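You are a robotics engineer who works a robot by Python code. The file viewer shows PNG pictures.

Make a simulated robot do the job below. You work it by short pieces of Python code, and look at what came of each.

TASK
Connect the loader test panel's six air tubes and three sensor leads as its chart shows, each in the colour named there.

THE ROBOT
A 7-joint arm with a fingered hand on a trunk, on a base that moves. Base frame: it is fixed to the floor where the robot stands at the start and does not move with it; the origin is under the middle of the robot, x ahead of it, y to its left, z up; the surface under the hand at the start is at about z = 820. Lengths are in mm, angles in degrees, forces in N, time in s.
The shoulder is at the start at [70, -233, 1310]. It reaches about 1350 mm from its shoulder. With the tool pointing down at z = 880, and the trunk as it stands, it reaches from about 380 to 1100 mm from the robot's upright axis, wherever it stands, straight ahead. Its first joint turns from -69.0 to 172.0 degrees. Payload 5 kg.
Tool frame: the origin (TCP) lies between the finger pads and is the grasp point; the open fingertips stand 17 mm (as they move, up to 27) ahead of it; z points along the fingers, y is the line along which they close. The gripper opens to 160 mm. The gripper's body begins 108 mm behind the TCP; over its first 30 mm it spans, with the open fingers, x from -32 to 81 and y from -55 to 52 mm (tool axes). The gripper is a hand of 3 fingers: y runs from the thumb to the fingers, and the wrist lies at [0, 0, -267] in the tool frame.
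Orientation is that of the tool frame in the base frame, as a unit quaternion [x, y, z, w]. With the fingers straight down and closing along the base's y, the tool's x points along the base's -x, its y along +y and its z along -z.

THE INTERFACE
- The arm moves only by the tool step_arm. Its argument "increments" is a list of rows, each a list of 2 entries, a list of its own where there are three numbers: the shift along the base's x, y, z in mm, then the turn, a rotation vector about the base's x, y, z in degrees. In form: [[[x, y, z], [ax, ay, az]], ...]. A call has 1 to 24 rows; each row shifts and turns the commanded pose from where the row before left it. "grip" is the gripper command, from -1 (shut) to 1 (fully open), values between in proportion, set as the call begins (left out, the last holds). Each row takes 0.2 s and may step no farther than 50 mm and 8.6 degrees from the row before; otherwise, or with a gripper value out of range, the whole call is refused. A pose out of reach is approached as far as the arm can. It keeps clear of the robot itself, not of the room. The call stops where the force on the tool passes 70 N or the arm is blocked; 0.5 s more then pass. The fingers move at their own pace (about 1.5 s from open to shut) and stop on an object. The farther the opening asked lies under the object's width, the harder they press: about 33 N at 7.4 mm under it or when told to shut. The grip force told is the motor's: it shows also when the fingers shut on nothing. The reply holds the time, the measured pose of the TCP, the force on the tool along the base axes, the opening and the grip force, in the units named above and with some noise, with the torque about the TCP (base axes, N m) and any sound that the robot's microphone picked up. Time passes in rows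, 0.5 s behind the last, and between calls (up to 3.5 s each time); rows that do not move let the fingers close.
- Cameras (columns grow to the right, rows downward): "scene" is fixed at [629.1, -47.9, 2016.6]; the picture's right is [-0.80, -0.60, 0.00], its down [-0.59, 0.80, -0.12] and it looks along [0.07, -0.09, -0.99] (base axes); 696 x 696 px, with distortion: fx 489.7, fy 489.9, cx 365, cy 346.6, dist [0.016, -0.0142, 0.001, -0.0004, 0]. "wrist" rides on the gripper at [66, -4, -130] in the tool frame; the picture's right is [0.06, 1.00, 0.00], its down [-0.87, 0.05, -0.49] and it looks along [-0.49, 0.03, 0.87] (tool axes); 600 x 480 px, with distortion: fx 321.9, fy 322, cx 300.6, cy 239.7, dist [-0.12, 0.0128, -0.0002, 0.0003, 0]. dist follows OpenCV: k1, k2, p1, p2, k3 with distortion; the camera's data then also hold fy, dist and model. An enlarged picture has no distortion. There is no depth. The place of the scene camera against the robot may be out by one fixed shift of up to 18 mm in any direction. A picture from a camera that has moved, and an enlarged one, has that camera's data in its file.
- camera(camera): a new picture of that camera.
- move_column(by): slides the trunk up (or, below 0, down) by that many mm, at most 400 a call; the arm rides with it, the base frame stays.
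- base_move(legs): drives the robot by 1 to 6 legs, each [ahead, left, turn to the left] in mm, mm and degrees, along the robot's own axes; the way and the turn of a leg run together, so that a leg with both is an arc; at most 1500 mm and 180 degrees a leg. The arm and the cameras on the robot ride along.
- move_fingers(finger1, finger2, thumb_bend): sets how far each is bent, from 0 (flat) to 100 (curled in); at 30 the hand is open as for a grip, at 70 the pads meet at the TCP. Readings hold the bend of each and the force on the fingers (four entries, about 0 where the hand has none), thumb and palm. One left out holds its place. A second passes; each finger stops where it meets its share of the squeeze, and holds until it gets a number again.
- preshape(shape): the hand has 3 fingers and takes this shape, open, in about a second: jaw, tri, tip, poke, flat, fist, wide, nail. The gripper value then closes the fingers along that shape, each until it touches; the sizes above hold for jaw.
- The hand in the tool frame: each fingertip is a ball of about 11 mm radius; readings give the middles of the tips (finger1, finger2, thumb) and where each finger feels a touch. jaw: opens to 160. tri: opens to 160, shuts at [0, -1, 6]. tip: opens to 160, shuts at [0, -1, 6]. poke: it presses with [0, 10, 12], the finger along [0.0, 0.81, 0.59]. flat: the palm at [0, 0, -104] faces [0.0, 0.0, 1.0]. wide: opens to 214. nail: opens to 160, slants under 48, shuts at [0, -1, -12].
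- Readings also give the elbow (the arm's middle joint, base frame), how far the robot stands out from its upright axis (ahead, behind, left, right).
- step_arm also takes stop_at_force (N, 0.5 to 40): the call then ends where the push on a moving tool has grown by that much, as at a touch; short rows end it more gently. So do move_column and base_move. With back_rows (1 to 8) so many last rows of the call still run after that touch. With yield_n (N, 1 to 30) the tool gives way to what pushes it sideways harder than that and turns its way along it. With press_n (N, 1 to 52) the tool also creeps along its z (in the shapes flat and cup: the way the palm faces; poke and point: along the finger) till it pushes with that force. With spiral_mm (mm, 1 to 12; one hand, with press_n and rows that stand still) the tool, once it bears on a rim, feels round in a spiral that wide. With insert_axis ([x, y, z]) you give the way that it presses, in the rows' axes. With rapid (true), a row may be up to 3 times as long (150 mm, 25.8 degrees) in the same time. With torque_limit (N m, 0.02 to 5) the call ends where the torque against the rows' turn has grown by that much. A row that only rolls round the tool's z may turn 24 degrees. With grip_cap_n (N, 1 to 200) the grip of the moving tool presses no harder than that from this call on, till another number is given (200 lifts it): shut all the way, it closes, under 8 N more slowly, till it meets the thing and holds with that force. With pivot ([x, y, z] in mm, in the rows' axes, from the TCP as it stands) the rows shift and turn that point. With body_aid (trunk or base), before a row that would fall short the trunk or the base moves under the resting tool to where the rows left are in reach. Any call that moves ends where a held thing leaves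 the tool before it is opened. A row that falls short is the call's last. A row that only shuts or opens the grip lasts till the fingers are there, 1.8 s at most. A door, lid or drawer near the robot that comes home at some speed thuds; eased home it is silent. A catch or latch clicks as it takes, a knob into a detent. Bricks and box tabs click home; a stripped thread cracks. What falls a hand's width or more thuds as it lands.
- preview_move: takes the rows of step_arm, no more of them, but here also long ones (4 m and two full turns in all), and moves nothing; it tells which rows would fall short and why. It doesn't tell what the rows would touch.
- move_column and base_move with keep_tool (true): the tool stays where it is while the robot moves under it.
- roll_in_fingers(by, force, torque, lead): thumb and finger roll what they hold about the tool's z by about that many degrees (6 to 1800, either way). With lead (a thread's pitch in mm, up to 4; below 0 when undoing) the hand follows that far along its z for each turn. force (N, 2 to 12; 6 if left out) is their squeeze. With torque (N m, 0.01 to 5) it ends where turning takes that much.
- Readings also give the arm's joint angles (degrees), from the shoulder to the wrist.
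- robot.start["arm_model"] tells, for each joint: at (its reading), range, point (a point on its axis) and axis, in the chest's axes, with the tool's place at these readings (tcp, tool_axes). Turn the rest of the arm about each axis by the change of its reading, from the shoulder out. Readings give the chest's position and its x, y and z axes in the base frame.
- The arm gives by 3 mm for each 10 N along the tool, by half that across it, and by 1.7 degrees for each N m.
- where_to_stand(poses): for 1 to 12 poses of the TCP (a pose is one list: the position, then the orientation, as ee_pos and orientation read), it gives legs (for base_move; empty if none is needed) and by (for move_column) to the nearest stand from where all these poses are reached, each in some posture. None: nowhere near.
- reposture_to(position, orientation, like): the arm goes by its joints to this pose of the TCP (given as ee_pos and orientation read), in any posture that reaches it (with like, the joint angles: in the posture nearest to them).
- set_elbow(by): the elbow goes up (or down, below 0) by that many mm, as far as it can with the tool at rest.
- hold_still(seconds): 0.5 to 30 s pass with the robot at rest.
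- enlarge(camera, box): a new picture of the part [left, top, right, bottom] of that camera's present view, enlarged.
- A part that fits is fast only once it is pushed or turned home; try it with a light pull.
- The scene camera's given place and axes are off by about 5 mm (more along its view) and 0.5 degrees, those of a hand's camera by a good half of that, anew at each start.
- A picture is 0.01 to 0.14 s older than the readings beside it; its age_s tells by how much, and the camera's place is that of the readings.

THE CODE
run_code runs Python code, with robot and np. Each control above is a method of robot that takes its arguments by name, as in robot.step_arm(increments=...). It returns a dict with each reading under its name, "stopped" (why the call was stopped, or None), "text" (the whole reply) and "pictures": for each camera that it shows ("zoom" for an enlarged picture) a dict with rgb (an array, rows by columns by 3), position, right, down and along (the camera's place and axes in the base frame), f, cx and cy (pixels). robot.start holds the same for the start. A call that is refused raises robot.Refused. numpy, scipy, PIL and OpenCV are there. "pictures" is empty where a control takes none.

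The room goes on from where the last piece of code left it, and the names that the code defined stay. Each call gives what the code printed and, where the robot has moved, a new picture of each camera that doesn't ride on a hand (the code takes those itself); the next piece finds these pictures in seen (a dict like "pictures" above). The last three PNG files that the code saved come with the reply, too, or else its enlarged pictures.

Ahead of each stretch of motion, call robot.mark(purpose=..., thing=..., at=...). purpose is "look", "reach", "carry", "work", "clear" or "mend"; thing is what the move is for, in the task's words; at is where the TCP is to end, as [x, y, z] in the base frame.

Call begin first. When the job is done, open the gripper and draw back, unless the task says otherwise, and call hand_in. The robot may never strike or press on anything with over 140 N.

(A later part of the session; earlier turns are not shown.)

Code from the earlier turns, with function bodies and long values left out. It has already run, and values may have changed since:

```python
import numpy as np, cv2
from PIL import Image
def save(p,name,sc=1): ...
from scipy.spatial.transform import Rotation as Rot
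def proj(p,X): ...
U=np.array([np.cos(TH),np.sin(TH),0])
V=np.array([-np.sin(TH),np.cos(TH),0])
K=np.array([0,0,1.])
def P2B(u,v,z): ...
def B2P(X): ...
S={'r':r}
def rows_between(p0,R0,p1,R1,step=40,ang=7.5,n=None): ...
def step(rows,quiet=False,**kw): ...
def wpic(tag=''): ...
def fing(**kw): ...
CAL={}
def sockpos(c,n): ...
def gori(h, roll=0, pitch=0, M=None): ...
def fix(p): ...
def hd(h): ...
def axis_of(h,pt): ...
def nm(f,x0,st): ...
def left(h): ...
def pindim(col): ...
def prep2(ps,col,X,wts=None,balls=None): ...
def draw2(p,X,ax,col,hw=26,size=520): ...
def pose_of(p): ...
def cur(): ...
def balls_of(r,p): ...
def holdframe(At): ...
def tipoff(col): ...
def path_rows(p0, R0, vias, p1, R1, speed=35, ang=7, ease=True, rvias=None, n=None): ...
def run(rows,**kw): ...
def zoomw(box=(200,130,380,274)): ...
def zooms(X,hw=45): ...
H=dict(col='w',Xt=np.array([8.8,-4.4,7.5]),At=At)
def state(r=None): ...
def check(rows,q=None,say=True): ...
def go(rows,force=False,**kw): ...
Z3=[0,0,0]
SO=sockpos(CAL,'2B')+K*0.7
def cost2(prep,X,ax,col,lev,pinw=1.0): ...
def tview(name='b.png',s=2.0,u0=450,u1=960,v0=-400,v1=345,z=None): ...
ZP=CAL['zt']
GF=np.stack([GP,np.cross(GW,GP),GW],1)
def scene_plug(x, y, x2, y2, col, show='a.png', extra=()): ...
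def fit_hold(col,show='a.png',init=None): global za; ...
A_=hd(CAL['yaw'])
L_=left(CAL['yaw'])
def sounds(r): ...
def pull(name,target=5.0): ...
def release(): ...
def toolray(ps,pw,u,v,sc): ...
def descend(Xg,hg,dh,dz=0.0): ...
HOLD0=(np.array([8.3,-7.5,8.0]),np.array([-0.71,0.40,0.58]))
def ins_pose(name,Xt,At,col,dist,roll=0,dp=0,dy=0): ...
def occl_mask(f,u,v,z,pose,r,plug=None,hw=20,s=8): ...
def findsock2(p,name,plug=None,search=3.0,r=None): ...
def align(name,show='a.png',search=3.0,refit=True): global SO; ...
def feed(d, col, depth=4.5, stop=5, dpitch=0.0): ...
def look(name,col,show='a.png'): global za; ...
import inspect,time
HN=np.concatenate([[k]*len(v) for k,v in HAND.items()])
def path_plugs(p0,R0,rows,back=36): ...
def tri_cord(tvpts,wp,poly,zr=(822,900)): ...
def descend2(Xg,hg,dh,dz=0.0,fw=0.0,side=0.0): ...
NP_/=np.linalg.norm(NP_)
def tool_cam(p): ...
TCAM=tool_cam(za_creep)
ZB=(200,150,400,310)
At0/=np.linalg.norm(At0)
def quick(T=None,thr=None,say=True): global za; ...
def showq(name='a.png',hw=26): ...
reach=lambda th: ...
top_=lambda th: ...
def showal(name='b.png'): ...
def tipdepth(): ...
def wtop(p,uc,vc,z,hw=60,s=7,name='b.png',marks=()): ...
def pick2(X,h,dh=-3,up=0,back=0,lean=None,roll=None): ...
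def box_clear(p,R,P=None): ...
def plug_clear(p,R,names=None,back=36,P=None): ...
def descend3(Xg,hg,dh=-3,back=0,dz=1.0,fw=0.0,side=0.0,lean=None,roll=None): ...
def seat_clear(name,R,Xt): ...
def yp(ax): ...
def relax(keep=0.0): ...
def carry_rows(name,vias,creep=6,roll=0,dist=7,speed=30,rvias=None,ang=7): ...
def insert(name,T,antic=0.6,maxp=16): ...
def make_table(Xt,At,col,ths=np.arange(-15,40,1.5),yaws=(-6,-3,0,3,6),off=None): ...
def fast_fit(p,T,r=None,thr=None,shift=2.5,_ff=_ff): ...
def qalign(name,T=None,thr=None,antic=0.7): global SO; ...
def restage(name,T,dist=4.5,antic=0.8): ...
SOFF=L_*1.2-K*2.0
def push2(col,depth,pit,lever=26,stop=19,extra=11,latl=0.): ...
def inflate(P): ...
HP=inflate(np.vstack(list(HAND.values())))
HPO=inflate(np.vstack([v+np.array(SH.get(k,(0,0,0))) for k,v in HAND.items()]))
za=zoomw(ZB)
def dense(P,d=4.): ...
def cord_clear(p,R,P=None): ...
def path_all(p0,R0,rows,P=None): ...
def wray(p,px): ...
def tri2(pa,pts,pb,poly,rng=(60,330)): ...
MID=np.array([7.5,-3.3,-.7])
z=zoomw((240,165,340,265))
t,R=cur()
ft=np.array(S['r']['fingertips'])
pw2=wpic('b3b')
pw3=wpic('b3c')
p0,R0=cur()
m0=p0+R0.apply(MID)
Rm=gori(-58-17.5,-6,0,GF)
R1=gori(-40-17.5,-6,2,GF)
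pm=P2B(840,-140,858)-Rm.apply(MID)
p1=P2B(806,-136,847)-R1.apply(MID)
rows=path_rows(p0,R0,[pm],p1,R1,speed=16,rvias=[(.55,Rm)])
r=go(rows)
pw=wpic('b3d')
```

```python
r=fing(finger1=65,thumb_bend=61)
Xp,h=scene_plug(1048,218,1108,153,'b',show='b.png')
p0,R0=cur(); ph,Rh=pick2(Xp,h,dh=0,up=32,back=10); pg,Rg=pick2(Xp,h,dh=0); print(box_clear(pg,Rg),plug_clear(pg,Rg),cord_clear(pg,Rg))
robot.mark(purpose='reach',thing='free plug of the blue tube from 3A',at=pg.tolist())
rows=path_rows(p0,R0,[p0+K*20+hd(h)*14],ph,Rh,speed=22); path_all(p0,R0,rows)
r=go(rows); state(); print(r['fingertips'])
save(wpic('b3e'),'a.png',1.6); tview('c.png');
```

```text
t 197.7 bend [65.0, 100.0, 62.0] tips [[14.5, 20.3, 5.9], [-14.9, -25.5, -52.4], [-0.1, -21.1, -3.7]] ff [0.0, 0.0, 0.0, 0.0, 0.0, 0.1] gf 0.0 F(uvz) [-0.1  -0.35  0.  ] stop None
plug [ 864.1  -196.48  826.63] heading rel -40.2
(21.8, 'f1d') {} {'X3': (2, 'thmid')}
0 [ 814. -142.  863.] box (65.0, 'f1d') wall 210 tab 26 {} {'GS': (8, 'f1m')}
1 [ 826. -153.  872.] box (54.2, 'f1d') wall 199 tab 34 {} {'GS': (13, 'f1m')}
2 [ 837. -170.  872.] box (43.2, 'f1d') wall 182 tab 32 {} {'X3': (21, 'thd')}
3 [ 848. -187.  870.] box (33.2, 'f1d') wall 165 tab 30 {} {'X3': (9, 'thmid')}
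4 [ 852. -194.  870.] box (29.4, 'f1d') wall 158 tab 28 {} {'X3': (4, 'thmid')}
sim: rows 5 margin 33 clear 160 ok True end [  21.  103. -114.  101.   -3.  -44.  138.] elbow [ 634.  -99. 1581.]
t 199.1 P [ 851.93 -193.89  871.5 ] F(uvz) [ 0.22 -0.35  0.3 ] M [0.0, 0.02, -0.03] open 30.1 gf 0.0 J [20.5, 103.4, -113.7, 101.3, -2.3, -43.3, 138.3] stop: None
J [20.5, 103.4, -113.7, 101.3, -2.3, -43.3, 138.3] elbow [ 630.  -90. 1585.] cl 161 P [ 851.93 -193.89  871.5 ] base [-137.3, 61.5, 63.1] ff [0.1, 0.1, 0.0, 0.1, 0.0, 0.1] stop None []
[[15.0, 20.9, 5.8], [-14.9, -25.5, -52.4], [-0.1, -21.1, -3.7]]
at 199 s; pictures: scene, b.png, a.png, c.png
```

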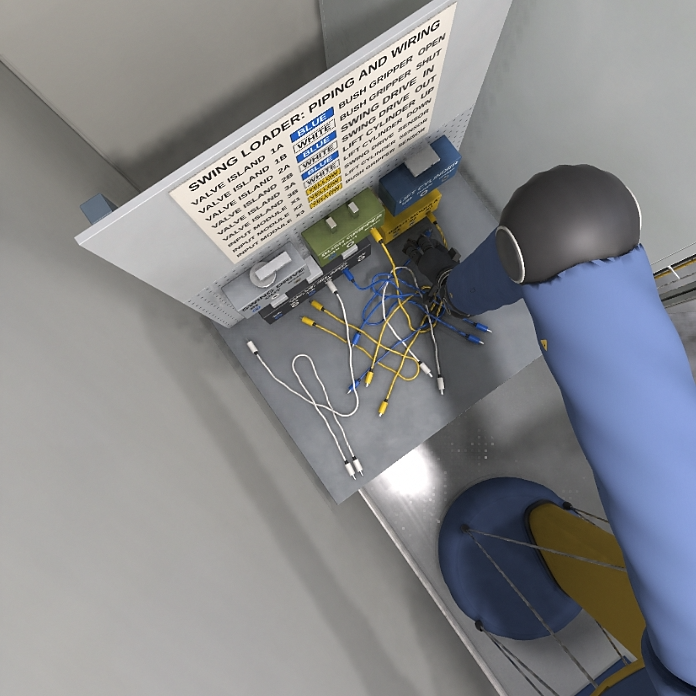

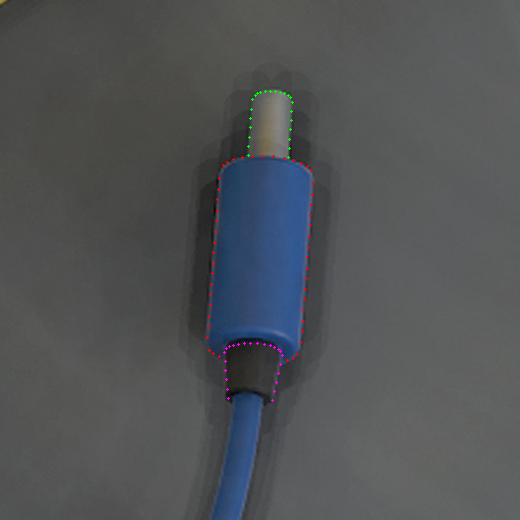

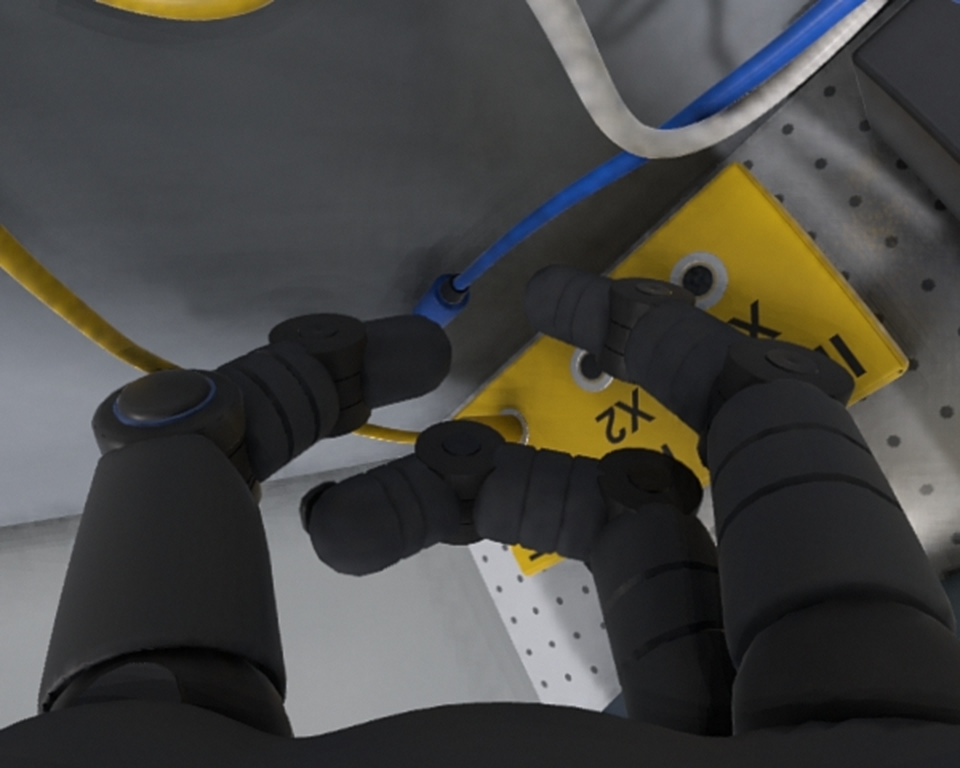

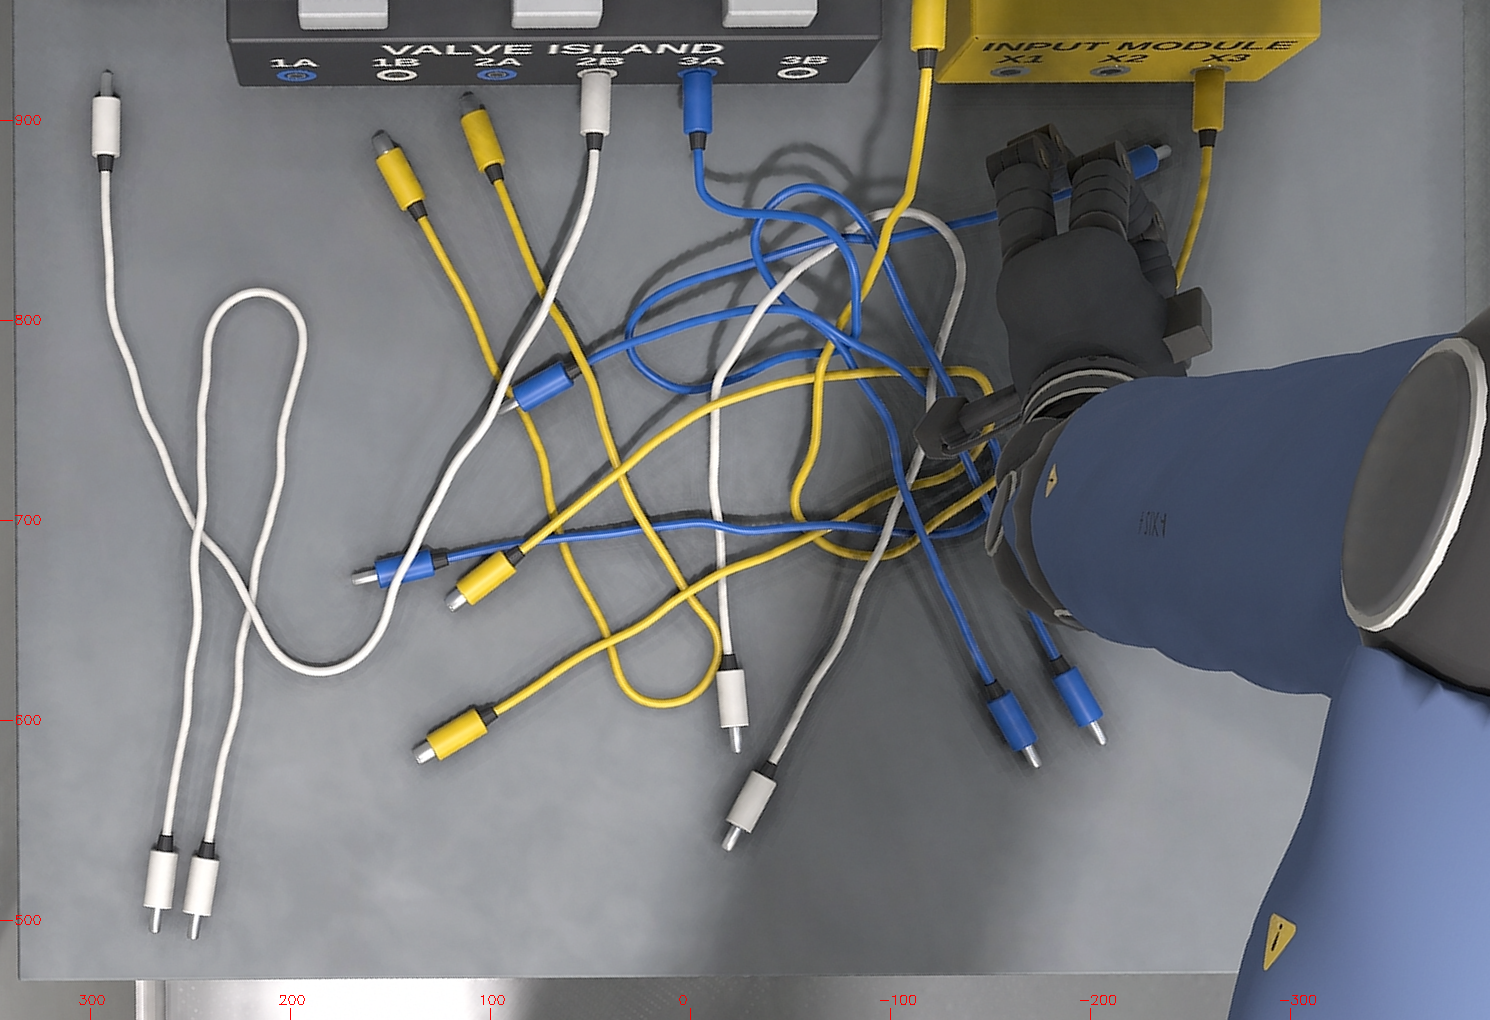

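```python
def fit5(X0,h0,col,pit0=0,show='a.png',scene=True):
    t,R=cur(); q=proj(fix(robot.camera(camera='wrist')['pictures']['wrist']),X0)[0]
    zw=zoomw((int(q[0]-90),int(q[1]-72),int(q[0]+90),int(q[1]+72))); fs=[fix(zw)]; bl=[balls_of(S['r'],zw)]
    if scene: fs.append(fix(zooms(X0,30))); bl.append(None)
    pr_=prep2(fs,col,X0,balls=bl); res=[]
    def cf(x,lev):
        X=np.array([x[0],x[1],ZP+x[2]]); p=np.radians(x[4]); low=min(x[2]+7-7*np.cos(p)-14*abs(np.sin(p)),x[2]+7+tipoff(col)*np.sin(p)-pindim(col)[0])
        return cost2(pr_,X,axis_of(x[3],x[4]),col,lev,.5)+0.004*low**2
    c=sorted((cf([*(X0+a*hd(h0)+b*left(h0))[:2],0.25*abs(p),h0+dh,p],0),a,b,dh,p) for a in (-5,0,5) for b in (-4,0,4) for dh in (-8,0,8) for p in (pit0,pit0-10))
    for _,a,b,dh,p in c[:2]:
        x=[*(X0+a*hd(h0)+b*left(h0))[:2],0.25*abs(p),h0+dh,p]
        for lev in (0,1,2): x=nm(lambda x:cf(x,lev),x,[1.5,1.5,1,3,3])
        res.append((cf(x,2),tuple(x)))
    x=min(res)[1]; X=np.array([x[0],x[1],ZP+x[2]]); print('plug',B2P(X),'heading rel',round(x[3]+17.5,1),'pitch',round(x[4],1),'cost',round(min(res)[0],2))
    if show: Image.fromarray(np.hstack([draw2(f,X,axis_of(x[3],x[4]),col,hw=34,size=560) for f in fs])).save(show)
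    return X,x[3],x[4]
Xp,h,pit=fit5(P2B(875,-217,ZP),-68-17.5,'b',-5)
Xg=Xp.copy(); Xg[2]=ZP
for dh in (0,8,16):
  for lean,roll in ((8,-3),(0,0),(14,-5)):
    pg,Rg=pick2(Xg,h,dh,lean=lean,roll=roll,back=1); Q=B2P(pg+Rg.apply(HPO)); m=Q[:,2]>849
    print(dh,lean,roll,'max u',Q[m,0].max().round(1),HN[m][Q[m,0].argmax()],plug_clear(pg,Rg))
```

```text
plug [ 875.13 -217.93  829.02] heading rel -63.6 pitch -19.7 cost -0.58
0 8 -3 max u 911.2 f1d {'X3': (22.9, 'f2d')}
0 0 0 max u 911.4 f1d {'X3': (18.6, 'f2d')}
0 14 -5 max u 910.8 f1d {}
8 8 -3 max u 907.2 f1d {'X3': (19.9, 'f2d')}
8 0 0 max u 908.5 f1d {'X3': (15.3, 'f2d')}
8 14 -5 max u 906.2 f1d {'X3': (24.3, 'f2d')}
16 8 -3 max u 904.1 f1d {'X3': (16.8, 'f2d')}
16 0 0 max u 906.1 f1d {'X3': (11.8, 'f2d')}
16 14 -5 max u 902.7 f1d {'X3': (21.3, 'f2d')}
at 199 s; pictures: a.png
```

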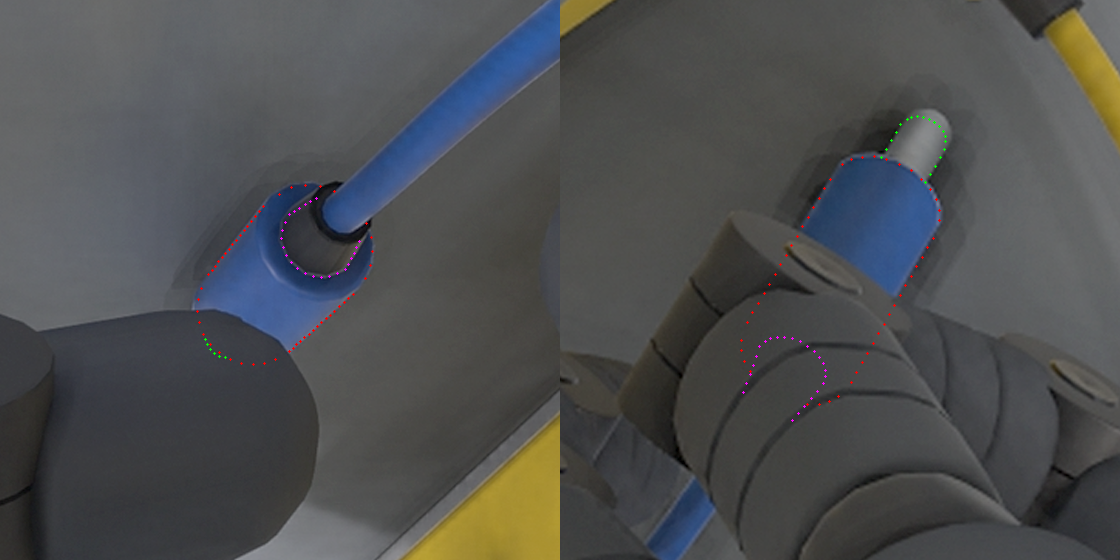

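```python
def hold_init(col,guess=(7.,1.,8.),thr=None,show='a.png'):
    global za
    T=make_table(np.array(guess,float),At0,col,ths=np.arange(-27,19,3.),yaws=(-4,0,4),off=0.)
    za=zoomw(ZB); Xt,At,tt,c=fast_fit(za,T,thr=thr,shift=4.5); print('first guess',Xt,tt,round(c,2))
    X,ax=fit_hold(col,show=show,init=(Xt,At)); ft=np.array(S['r']['fingertips']); d=H['Xt']-(ft[0]+ft[2])/2; al=d@H['At']
    print('pinch behind centre',round(al,1),'off axis',round(np.linalg.norm(d-al*H['At']),1),'At_z',round(H['At'][2],2),'yaw,pitch',yp(ax).round(1))
    return X,ax
p0,R0=cur(); ph,Rh=pick2(Xg,h,7,up=24,back=4,lean=1,roll=-1); pg,Rg=pick2(Xg,h,7,up=1,back=-.5,lean=1,roll=-1)
robot.mark(purpose='reach',thing='free plug of the blue tube from 3A',at=pg.tolist())
rows=rows_between(p0,R0,ph,Rh,n=3)+[[((pg-ph)*w).tolist(),Z3] for w in (.5,.35,.15)]; path_all(p0,R0,rows)
r=go(rows); t,R=cur(); print('vs plan',B2P(t-pg),r['finger forces'],r.get('touch'),'plug in hand',R.inv().apply(Xp-t))
z1=zoomw(ZB); Image.fromarray(draw2(fix(z1),Xp,axis_of(h,pit),'b',hw=32,size=640)).save('b.png')
```

```text
0 [ 857. -202.  867.] box (21.0, 'f1d') wall 157 tab 26 {} {'X3': (2, 'thd')}
1 [ 863. -210.  864.] box (12.5, 'f1d') wall 156 tab 24 {} {'X3': (1, 'thtip')}
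2 [ 868. -218.  861.] box (4.4, 'f1d') wall 153 tab 22 {'X3': (22.3, 'thtip')} {'X3': (2, 'thtip')}
3 [ 869. -220.  850.] box (3.4, 'f1d') wall 151 tab 11 {'X3': (19.5, 'f2d')} {'X3': (2, 'thmid')}
4 [ 870. -222.  842.] box (2.7, 'f1d') wall 150 tab 3 {'X3': (15.7, 'f2d')} {'X3': (2, 'thmid')}
5 [ 870. -222.  838.] box (2.4, 'f1d') wall 149 tab -1 {'X3': (14.8, 'f2d')} {'X3': (1, 'f2d')}
sim: rows 6 margin 14 clear 117 ok True end [  24.  101. -115.   94.  -13.  -31.  158.] elbow [ 637.  -97. 1559.]
t 200.8 P [ 871.87 -222.52  839.4 ] F(uvz) [ 0.31 -0.64  0.3 ] M [0.0, 0.02, 0.04] open 28.8 gf 0.1 J [23.6, 101.2, -114.4, 93.6, -12.3, -30.9, 157.8] stop: None
vs plan [ 1.85 -0.97  1.94] [0.1, 0.0, 0.1, 0.0, 0.0, 0.1] None plug in hand [ 9.38 -1.46  8.59]
at 201 s; pictures: scene, b.png
```

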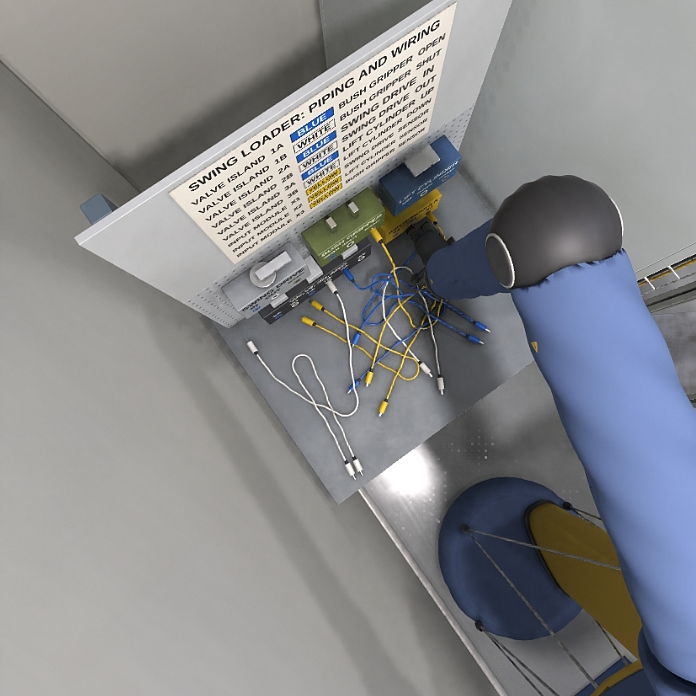

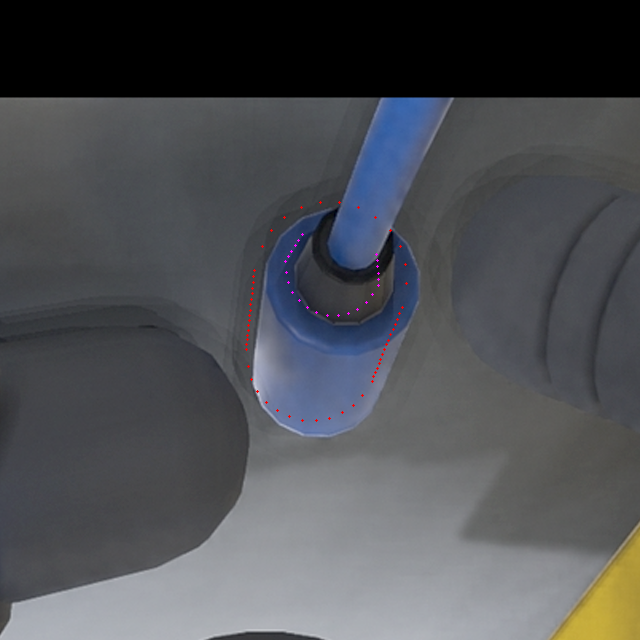

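```python
r=fing(finger1=77); print(r.get('touch'))
if r['finger forces'][0]>5 and r['finger forces'][4]>5:
    robot.mark(purpose='carry',thing='blue tube to LIFT CYLINDER UP',at=ins_pose('UP',*HOLD0,'b',8)[0].tolist())
    r=step([[(K*3-hd(h)*3).tolist(),Z3],[(K*6-hd(h)*12).tolist(),[0,0,4]],[(K*5-hd(h)*10).tolist(),[0,0,4]]]); print('ff',r['finger forces'],r['fingertips'],r.get('touch'))
    r=fing(thumb_bend=66); print(r.get('touch'))
    X,ax=hold_init('b')
```

```text
t 201.9 bend [74.0, 100.0, 60.0] tips [[15.6, 4.5, -0.4], [-14.9, -25.5, -52.4], [0.6, -20.4, -5.0]] ff [14.4, 0.1, 0.0, 0.1, 14.8, 0.0] gf 14.9 F(uvz) [ 0.37 -0.83  1.4 ] stop None
[[11.9, -3.1, -0.3], None, [5.7, -15.0, -2.3]]
t 202.9 P [ 859.15 -199.48  853.9 ] F(uvz) [ 0.57 -0.14  0.1 ] M [-0.02, 0.04, -0.01] open 15.1 gf 14.9 J [23.9, 103.4, -115.3, 97.9, -5.7, -35.1, 147.9] stop: None
ff [15.2, 0.0, 0.0, 0.0, 14.6, 0.0] [[15.6, 4.5, -0.4], [-14.9, -25.5, -52.4], [0.6, -20.4, -5.0]] [[11.4, -2.9, 0.7], None, [6.1, -15.1, -2.9]]
t 203.8 bend [72.0, 100.0, 66.0] tips [[15.6, 8.5, 1.7], [-14.9, -25.5, -52.4], [0.7, -16.7, -0.4]] ff [17.2, 0.0, 0.0, 0.0, 17.6, 0.0] gf 17.4 F(uvz) [ 0.39  0.44 -0.3 ] stop None
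[[11.6, 0.7, 2.5], None, [6.1, -11.9, 1.1]]
first guess [ 7.86 -3.62  8.68] [-21.    3.7] -0.18
hold [ 9.2  -7.82 10.74] [-0.34  0.06  0.94] cost -0.317 tip [ 875.03 -212.13  822.1 ] ax [ 0.65 -0.51 -0.56]
pinch behind centre 8.9 off axis 6.1 At_z 0.94 yaw,pitch [-31.  -33.9]
at 204 s; pictures: scene, a.png
```

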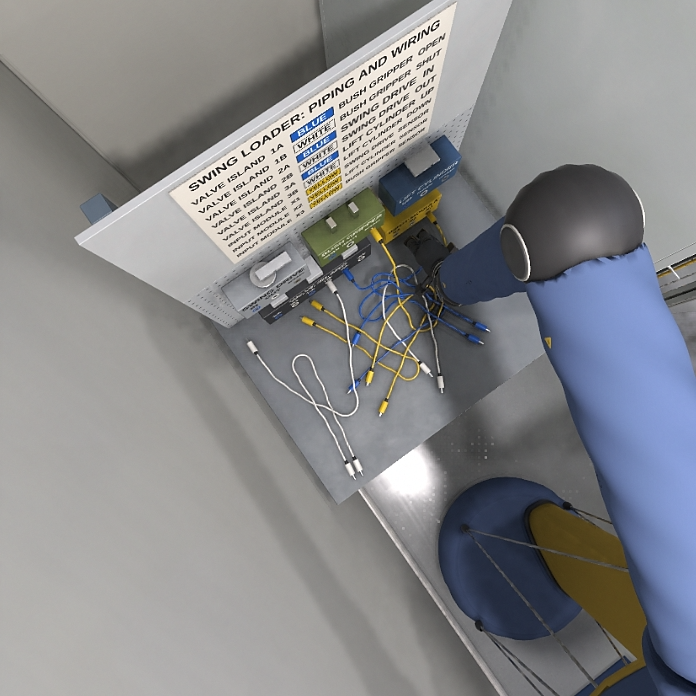

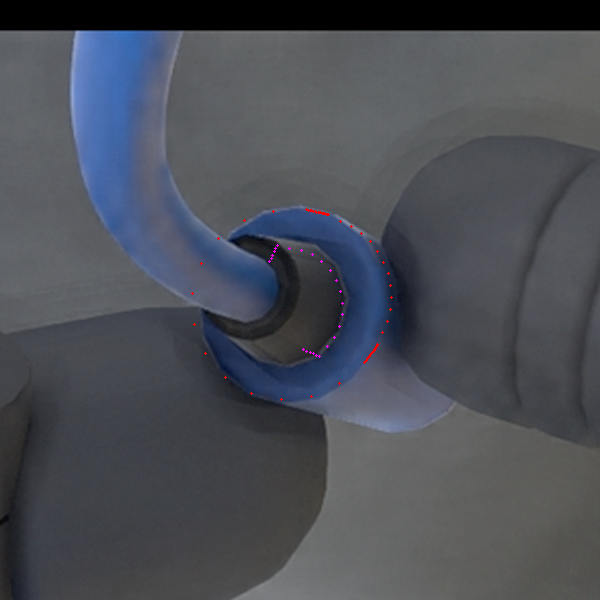

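```python
def refine_hold(p,col,Xt0,At0_,r=None,show='a.png',losw=0.02):
    r=r or S['r']; t,R=pose_of(p); f=fix(p); X0=t+R.apply(Xt0); a=R.apply(At0_); pr_=prep2([f],col,X0,balls=[balls_of(r,p)]); los=X0-f['position']; los/=np.linalg.norm(los)
    y0,p0=np.degrees([np.arctan2(a[1],a[0]),np.arcsin(a[2])]); B=np.stack([f['right'],f['down'],los],1)
    cf=lambda x,lev:cost2(pr_,X0+B@x[:3],axis_of(y0+x[3],p0+x[4]),col,lev)+losw*(x[2]/3)**2+0.01*((x[3]/8)**4+(x[4]/8)**4)
    x=np.zeros(5)
    for lev in (1,2): x=nm(lambda x:cf(x,lev),x,[.7,.7,1,2,2])
    X=X0+B@x[:3]; ax=axis_of(y0+x[3],p0+x[4]); H.update(col=col,Xt=R.inv().apply(X-t),At=R.inv().apply(ax),X=X,ax=ax)
    ft=np.array(r['fingertips']); d=H['Xt']-(ft[0]+ft[2])/2; al=d@H['At']
    print('hold',H['Xt'],H['At'],'cost',round(cf(x,2),3),'x',x.round(1),'| pinch behind centre',round(al,1),'off axis',round(np.linalg.norm(d-al*H['At']),1),'yaw,pitch',yp(ax).round(1))
    if show: Image.fromarray(draw2(f,X,ax,col,hw=24,size=600)).save(show)
    return X,ax
A1=np.array([-.47,.26,.84]); A1/=np.linalg.norm(A1)
for dz in (-3,0,3):
    X,ax=refine_hold(za,'b',np.array([7.86,-3.62,8.68])+dz*np.array([-.37,0,.93]),A1,losw=0.003,show='abc'[dz//3+1]+'.png')
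```

```text
hold [ 8.79 -3.83  6.37] [-0.47  0.31  0.83] cost -0.21 x [-0.2 -0.   0.5  2.   2. ] | pinch behind centre 4.5 off axis 3.6 yaw,pitch [-30.8 -17.2]
hold [ 8.13 -3.78  7.99] [-0.48  0.31  0.82] cost -0.209 x [-0.2  0.  -0.7  1.9  2.4] | pinch behind centre 6.2 off axis 4.0 yaw,pitch [-30.9 -16.8]
hold [ 7.18 -3.72 10.19] [-0.49  0.31  0.82] cost -0.206 x [-0.1  0.1 -1.3  1.7  3.1] | pinch behind centre 8.4 off axis 4.7 yaw,pitch [-31.2 -16.1]
at 204 s; pictures: a.png, b.png, c.png
```

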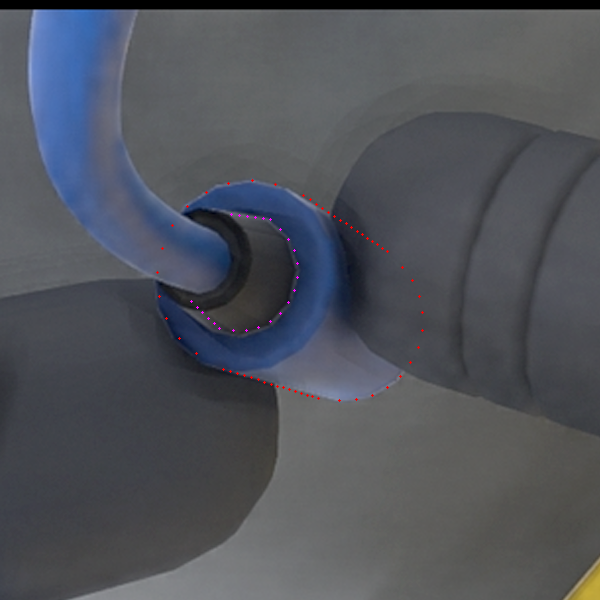

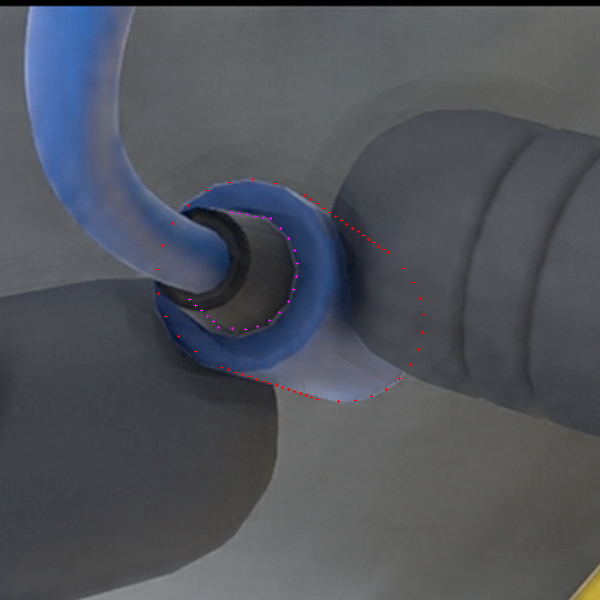

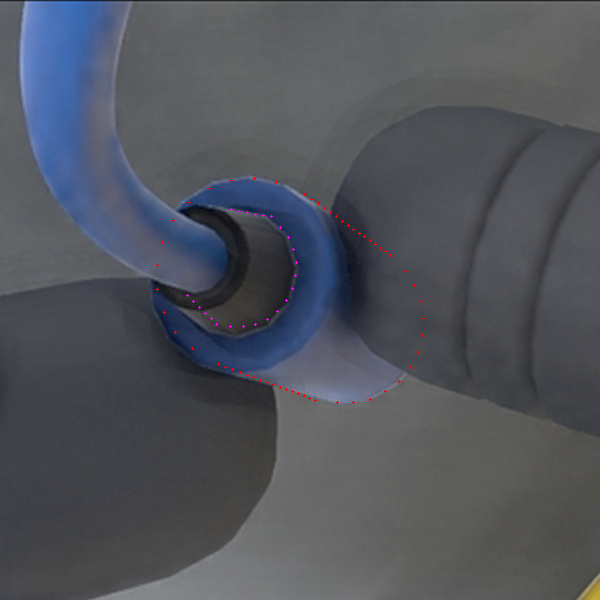

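```python
def carry_rows(name,vias,creep=6,roll=0,dist=6,speed=30,rvias=None,ang=7,dy=0):
    t,R=pose_of(za); col=H['col']; At=Rot.from_rotvec(-NP_*np.radians(creep)).apply(H['At']); dp=0
    while dp<12 and seat_clear(name,gori(CAL['yaw'],roll,dp,holdframe(At)),H['Xt'])<4: dp+=1
    p1,R1=ins_pose(name,H['Xt'],At,col,dist,roll,dp,dy); p1=p1+SOFF-K*(0.3+creep*0.12)
    return path_rows(t,R,vias(t,p1),p1,R1,speed=speed,rvias=rvias,ang=ang)
def mouth_off():
    X,ax=H['X'],H['ax']; e=X+ax*((SO-X)@A_)/(ax@A_)-SO; dep=(X+ax*tipoff(H['col'])-SO)@A_
    print('   axis at face (left,up)',np.round([e@L_,e[2]],2),'depth',round(dep,1)); return e,dep
def feed2(name,d,antic,depth=4.5,stop=7):
    col=H['col']; X,ax=H['X'],H['ax']; t0,R0=pose_of(za); tip=X+ax*tipoff(col); yaw,pit=yp(ax); dp=pit+antic*1.5
    while dp>-3 and seat_clear(name,Rot.from_rotvec(L_*np.radians(dp))*R0,H['Xt'])<3.5: dp-=1
    dp=float(np.clip(dp,-11,11)); rv=-K*yaw*.8+L_*dp; al=d@A_; lat=d-A_*al; first=al-2.6
    rows=[[(lat*.65+A_*(first*.5 if first>0 else first)).tolist(),(rv*.65).tolist()],[(lat*.35+A_*max(first*.5,0)).tolist(),(rv*.35).tolist()]]
    rem=2.6+depth; n=int(np.ceil(rem/1.6)); rows+=[[(A_*rem/n).tolist(),Z3]]*n
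    r=step(rows,stop_at_force=stop,pivot=(tip-t0).tolist()); print('   hand down by',round(dp,1),'ff',r['finger forces'],sounds(r)); return r
def insert(name,T,antic=0.6,tries=2,thr=(-20,35)):
    col=H['col']; d=qalign(name,T,thr=thr,antic=antic); S['al0']=S['al']
    for k in range(tries):
        yaw,pit=yp(H['ax'])
        if min(S['r']['finger forces'][0],S['r']['finger forces'][4])<4: print('grip lost?'); return None
        if np.linalg.norm(d-A_*(d@A_))>9 or abs(pit)>18 or abs(yaw)>9 or (k==0 and d@A_<1): print('not fed'); return None
        r=feed2(name,d,antic)
        d=qalign(name,T,thr=thr,antic=antic*.7); e,dep=mouth_off(); yaw,pit=yp(H['ax'])
        if np.linalg.norm(e)<1.5 and dep>0.8:
            if abs(pit)>8 or abs(yaw)>6: print('in, but tilted'); relax(); return None
            dp=pit
            while dp>0 and seat_clear(name,Rot.from_rotvec(L_*np.radians(dp))*pose_of(za)[1],H['Xt'])<3.5: dp-=1
            return home(name,max(dep,2.5),dp if abs(dp)>1.5 else 0,yaw if abs(yaw)>2 else 0)
        if dep>2.8: print('deep but off?'); relax(); return None
    relax(); return None
def home(name,dep,dp=0,dy=0,extra=11,stop=19):
    t0=pose_of(za)[0]; F=np.array(S['r']['contact_force']); rem=pindim(H['col'])[1]-dep+extra; rv=L_*dp-K*dy*.7; rows=[]
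    if np.linalg.norm(rv)>0: rows=[[(A_*1.2).tolist(),(rv/2).tolist()]]*2; rem-=2.4
    n=int(np.ceil(rem/2.3)); rows+=[[(A_*rem/n).tolist(),Z3]]*n
    r=step(rows,stop_at_force=stop,pivot=(SO+A_-t0).tolist()); mv=cur()[0]-t0
    print('   pushed',np.round([mv@A_,mv@L_,mv[2]],1),sounds(r),'ff',r['finger forces'],r['fingertips'][0],r['fingertips'][2])
    sn=any('snap' in s or 'click' in s for s in sounds(r))
    if not sn: relax()
    return sn
def finish(name,sn):
    global za
    print('snap',sn)
    if sn: pull(name,target=8)
    za=zoomw(ZB); ims=[]
    for z,X,ax,im in (S['al0'],S['al']): ims.append(np.hstack([draw2(fix(z),X,ax,H['col'],hw=26,size=420),cv2.resize(im,(420,420))]))
    last=cv2.resize((255*(np.asarray(za['rgb'])/255.)**.7).astype(np.uint8),(1052,840))[:,226:826]
    Image.fromarray(np.hstack([np.vstack(ims),last])).save('a.png'); state()
H['Xt']=np.array([8.2,-3.8,7.8]); H['At']=np.array([-.48,.31,.82])/np.linalg.norm([-.48,.31,.82])
TB=make_table(H['Xt'],H['At'],'b',ths=np.arange(-12,40,1.5))
rows=carry_rows('UP',lambda a,b:[a+K*45-A_*4+L_*16,b-K*55-A_*12-L_*3],creep=5); path_all(*pose_of(za),rows,HP); ok,_=check(rows)
if ok:
    quick(TB,thr=(-12,20))
    rows=carry_rows('UP',lambda a,b:[a+K*45-A_*4+L_*16,b-K*55-A_*12-L_*3],creep=5); r=run(rows)
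    robot.mark(purpose='work',thing='blue plug into LIFT CYLINDER UP',at=(np.array(r['ee_pos'])+A_*18).tolist())
    sn=insert('UP',TB); finish('UP',sn)
```

```text
0 [ 858. -195.  867.] box (33.3, 'f1d') wall 163 tab 27 {} {'X3': (2, 'thd')}
1 [ 856. -186.  892.] box (37.9, 'f1d') wall 165 tab 51 {} {}
2 [ 856. -180.  918.] box (40.7, 'f1d') wall 164 tab 76 {} {}
3 [ 861. -174.  944.] box (40.7, 'f2m') wall 164 tab 100 {} {}
4 [ 866. -170.  970.] box (36.3, 'f1d') wall 161 tab 125 {} {}
5 [ 872. -168.  996.] box (32.6, 'f1d') wall 157 tab 151 {} {}
6 [ 877. -167. 1022.] box (28.9, 'f1tip') wall 149 tab 176 {} {}
7 [ 880. -166. 1032.] box (26.9, 'f1tip') wall 145 tab 186 {} {}
sim: rows 8 margin 26 clear 103 ok True end [  14.  115. -120.  108.   42.  -37.   98.] elbow [ 600. -113. 1692.]
quick: Xt [ 9.72 -7.3   8.97] th [-12.  -6.] cost -0.23 yaw,pitch [-30.1 -29.7]
t 205.9 P [ 876.58 -165.99 1038.3 ] F(uvz) [-0.54 -0.28 -0.3 ] M [0.03, 0.0, 0.03] open 14.4 gf 16.2 J [7.2, 106.1, -123.0, 106.3, 66.3, -52.1, 82.3] stop: None
quick: Xt [10.31 -7.84  9.33] th [-11.92  -5.99] cost -0.16 yaw,pitch [ 1. -5.]
socket fit doubtful [0.01 1.64 0.76]
socket off [-0.01  1.2  -2.  ] q 0.22 socket-tip [ 6.49 -0.32  3.25]
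t 208.1 P [ 882.49 -164.44 1036.2 ] F(uvz) [-2.62 -1.35 -0.4 ] M [0.01, 0.05, -0.05] open 14.0 gf 17.5 J [7.7, 103.0, -124.5, 104.5, 73.3, -56.9, 77.3] stop: stopped in row 7: the force on the tool changed by as much as was asked; the commanded pose now lies on the row's line, as far along as the tool got
   hand down by -4.1 ff [16.5, 0.0, 0.0, 0.0, 17.5, 0.0] []
quick: Xt [ 6.87 -2.25  6.38] th [15.2   4.81] cost -0.16 yaw,pitch [ 4.1 28.2]
socket fit doubtful [ 0.01 -1.4   5.05]
socket off [-0.01  1.2  -2.  ] q 0.02 socket-tip [  3.09  -3.31 -17.87]
   axis at face (left,up) [ 3.56 19.54] depth -3.1
not fed
snap None
J [7.7, 103.0, -124.5, 104.5, 73.3, -56.9, 77.3] elbow [ 633.  -74. 1594.] cl 70 P [ 882.49 -164.44 1036.2 ] base [-137.3, 61.5, 63.1] ff [16.5, 0.0, 0.0, 0.0, 17.5, 0.0] stop stopped in row 7: the force on the tool changed by as much as was asked; the commanded pose now lies on the row's line, as far along as the tool got []
at 208 s; pictures: scene, a.png
```

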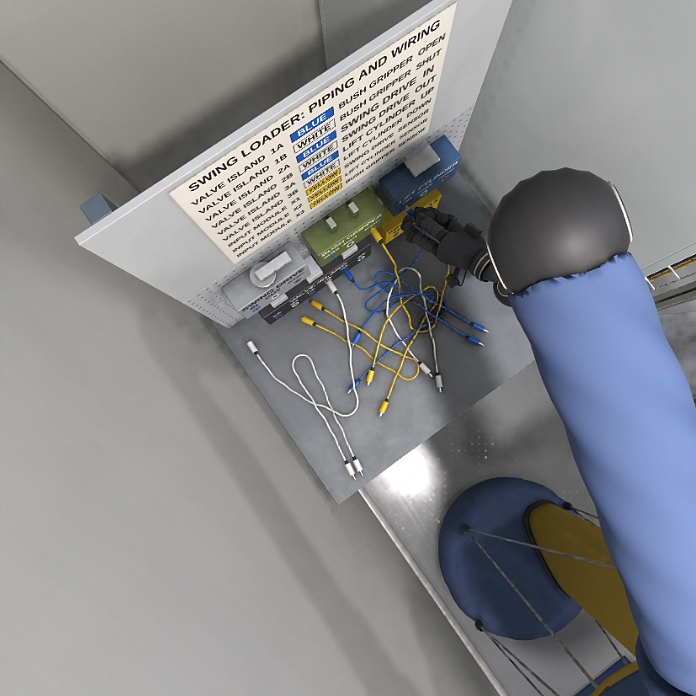

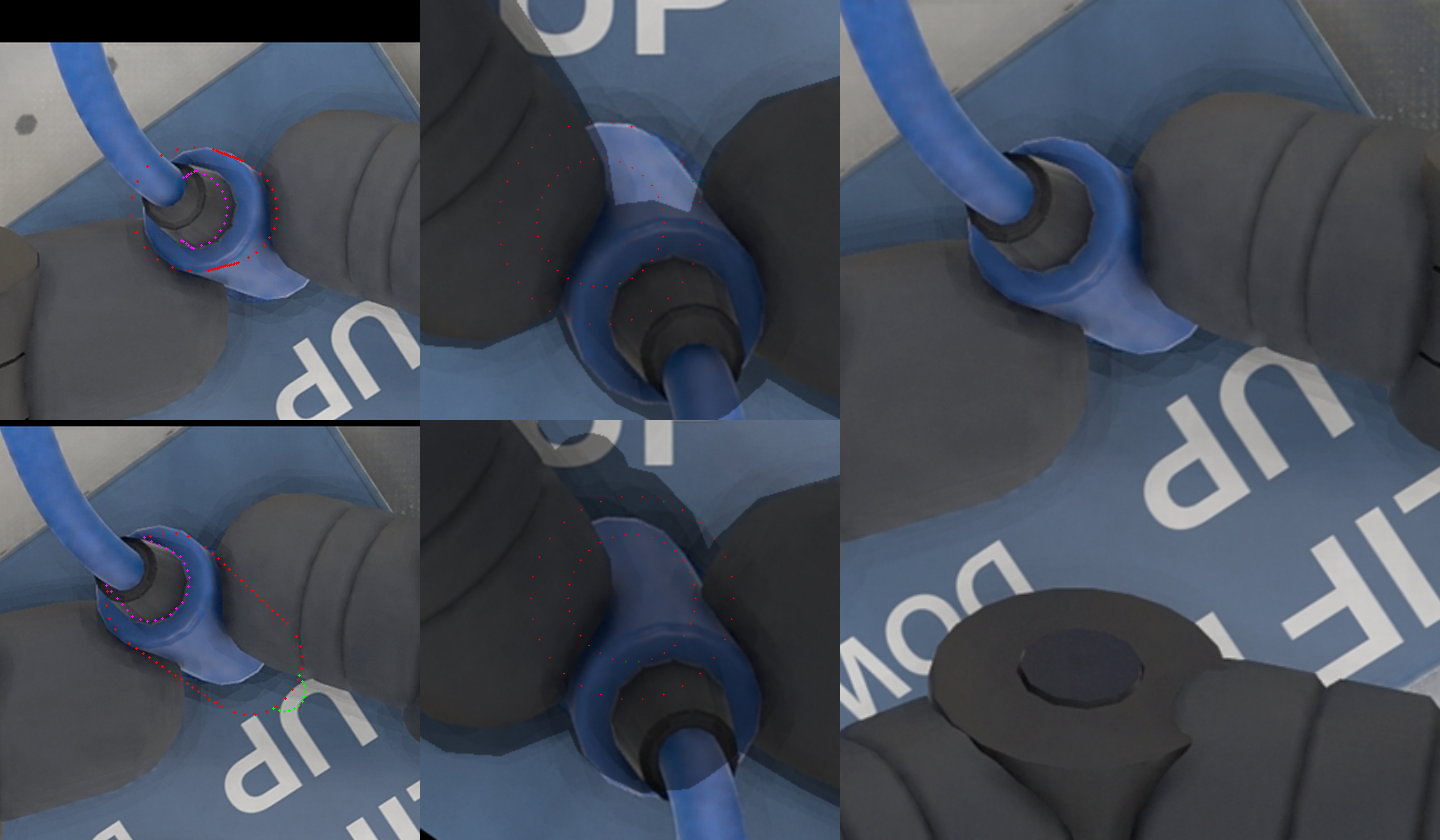

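```python
def score_img(p,col):
    a=np.asarray(p['rgb']).astype(np.float32)+8
    if col=='w': return np.log(a.min(2))
    if col=='y': return np.log((a[...,0]+a[...,1])/2/a[...,2])*0.8
    if col=='b': return np.log(a[...,2]/a[...,1])*1.2
def fast_fit(p,T,r=None,thr=None,shift=1.0,prior=None):
    r=r or S['r']; col=T['col']; a=score_img(p,col).astype(np.float32); lum=np.log(np.asarray(p['rgb']).astype(np.float32).mean(2)+8)
    D=np.linalg.norm(T['Xt']-TCAM['position']); mmpx=D/TCAM['f']; mask=np.ones(a.shape,np.float32); ft=np.array(r['fingertips'])
    for c_,rr in ((ft[0],11.3),(ft[2],12.5),(ft[0]+[0,8,-7],11.3),(ft[2]+[0,-8,-6],12.5)):
        q=proj(TCAM,c_)[0]; cv2.circle(mask,(int(q[0]),int(q[1])),int(rr*TCAM['f']/np.linalg.norm(c_-TCAM['position'])),0,-1)
    def grads(smm):
        sg=max(smm/mmpx,.8); o=[]
        for im in (a,lum):
            b=cv2.GaussianBlur(im,(0,0),sg); o.append(np.dstack([cv2.Sobel(b,cv2.CV_32F,1,0,ksize=1),cv2.Sobel(b,cv2.CV_32F,0,1,ksize=1)])*(sg/2)*mask[...,None])
        return np.dstack(o)
    k=T['k']; sgn=np.where(k==0,-1,1).astype(np.float32); th=T['th']; s00=T.get('s0',np.zeros(2))
    def ev(G,idx,sh):
        q=T['q'][idx][:,None]+sh[None,:,None,:].astype(np.float32); s_=q.shape[:3]
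        v=cv2.remap(G,q.reshape(-1,s_[2],2),None,cv2.INTER_LINEAR).reshape(s_+(4,)); n=T['n'][idx][:,None]
        gs=(v[...,0]*n[...,0]+v[...,1]*n[...,1])*sgn; gl=np.abs(v[...,2]*n[...,0]+v[...,3]*n[...,1])
        g=np.where(k<2,gs+(0.5*gl if col!='w' else 0),gl)
        c=-(T['w'][idx][:,None]*np.sign(g)*np.abs(g)**.6).sum(-1)/60
        return c+(0.004*(th[idx,1]/4)**2)[:,None]+(0.006*(((sh-s00)*mmpx/shift)**2).sum(1))[None]
    grid=lambda h,n:np.stack(np.meshgrid(np.linspace(-h,h,n),np.linspace(-h,h,n)),-1).reshape(-1,2)/mmpx
    ok=np.ones(len(th),bool) if thr is None else (th[:,0]>=thr[0])&(th[:,0]<=thr[1])
    ui=np.unique(th[:,0],return_inverse=True)[1]; idx=np.where(ok&(ui%2==0))[0]; sh=s00+grid(shift,5 if shift<2 else 9)
    c=ev(grads(.45),idx,sh); i,j=np.unravel_index(c.argmin(),c.shape); i=idx[i]; s0_=sh[j]
    idx=np.where(np.abs(th[:,0]-th[i,0])<=3.1)[0]; sh=s0_+grid(.6,7)
    c=ev(grads(.2),idx,sh); w=np.exp(-(c-c.min())/0.004); w/=w.sum()
    At=(w.sum(1)[:,None]*T['At'][idx]).sum(0).astype(float); At/=np.linalg.norm(At); s1=(w.sum(0)[:,None]*sh).sum(0); tt=(w.sum(1)[:,None]*th[idx]).sum(0)
    Xt=T['piv']+T['off']*At+(TCAM['right']*s1[0]+TCAM['down']*s1[1])*((T['Xt']-TCAM['position'])@TCAM['along'])/TCAM['f']
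    T['last']=(tt,s1); return Xt,At,tt,float(c.min())
ims=[]
for z in (S['al0'][0],za):
    t1=time.time(); o=fast_fit(z,TB,thr=(-6,20)); print(o,TB['last'],round(time.time()-t1,2)); t,R=pose_of(z)
    ims.append(draw2(fix(z),t+R.apply(o[0]),R.apply(o[1]),'b',hw=24,size=640)); print(yp(R.apply(o[1])),B2P(t+R.apply(o[0]+26*o[1])-sockpos(CAL,'UP')))
Image.fromarray(np.hstack(ims)).save('a.png')
```

```text
(array([ 8.46, -3.99,  7.93]), array([-0.5 ,  0.32,  0.8 ]), array([1.79, 0.  ]), -0.19006728506902412) (array([1.79, 0.  ]), array([-1.44, -3.02])) 0.12
[3.51 9.68] [-6.58  4.41  5.53]
(array([ 6.54, -2.59,  6.23]), array([-0.64,  0.44,  0.63]), array([16.14,  3.13]), -0.1863991850468101) (array([16.14,  3.13]), array([2.52, 5.23])) 0.08
[ 2.24 28.75] [-3.24  3.16 16.31]
at 208 s; pictures: a.png
```

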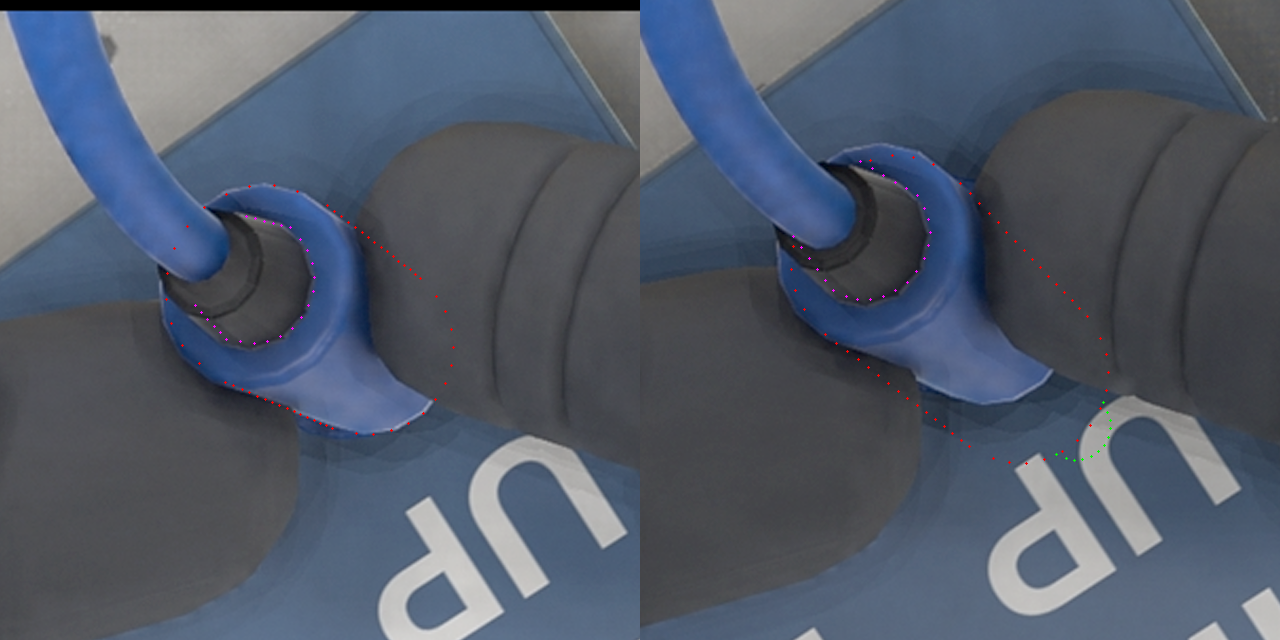

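```python
a=np.asarray(za['rgb']).astype(np.float32)+8; s1=np.log(a[...,2]/a[...,1]); s2=np.log(a[...,0]/a[...,1]); s3=s1+0.6*s2
ims=[np.clip((cv2.GaussianBlur(s,(0,0),.8)-lo)/(hi-lo),0,1)[20:300,120:480]*255 for s,lo,hi in ((s1,0,.7),(s2,-.6,.1),(s3,0,.4))]
Image.fromarray(np.hstack(ims).astype(np.uint8)).resize((1620,420),Image.LANCZOS).save('a.png')
for nme,(x,y) in dict(rear=(300,110),side=(320,185),box=(420,230),box2=(350,30),finger=(420,120),cord=(200,40),boot=(270,125)).items(): print(nme,a[y,x]-8,round(s1[y,x],2),round(s2[y,x],2))
```

```text
rear [11. 12. 17.] 0.22 -0.05
side [ 40.  58. 102.] 0.51 -0.32
box [34. 47. 64.] 0.27 -0.27
box2 [39. 54. 75.] 0.29 -0.28
finger [40. 40. 43.] 0.06 0.0
cord [103. 101.  98.] -0.03 0.02
boot [16. 17. 22.] 0.18 -0.04
at 208 s; pictures: a.png
```

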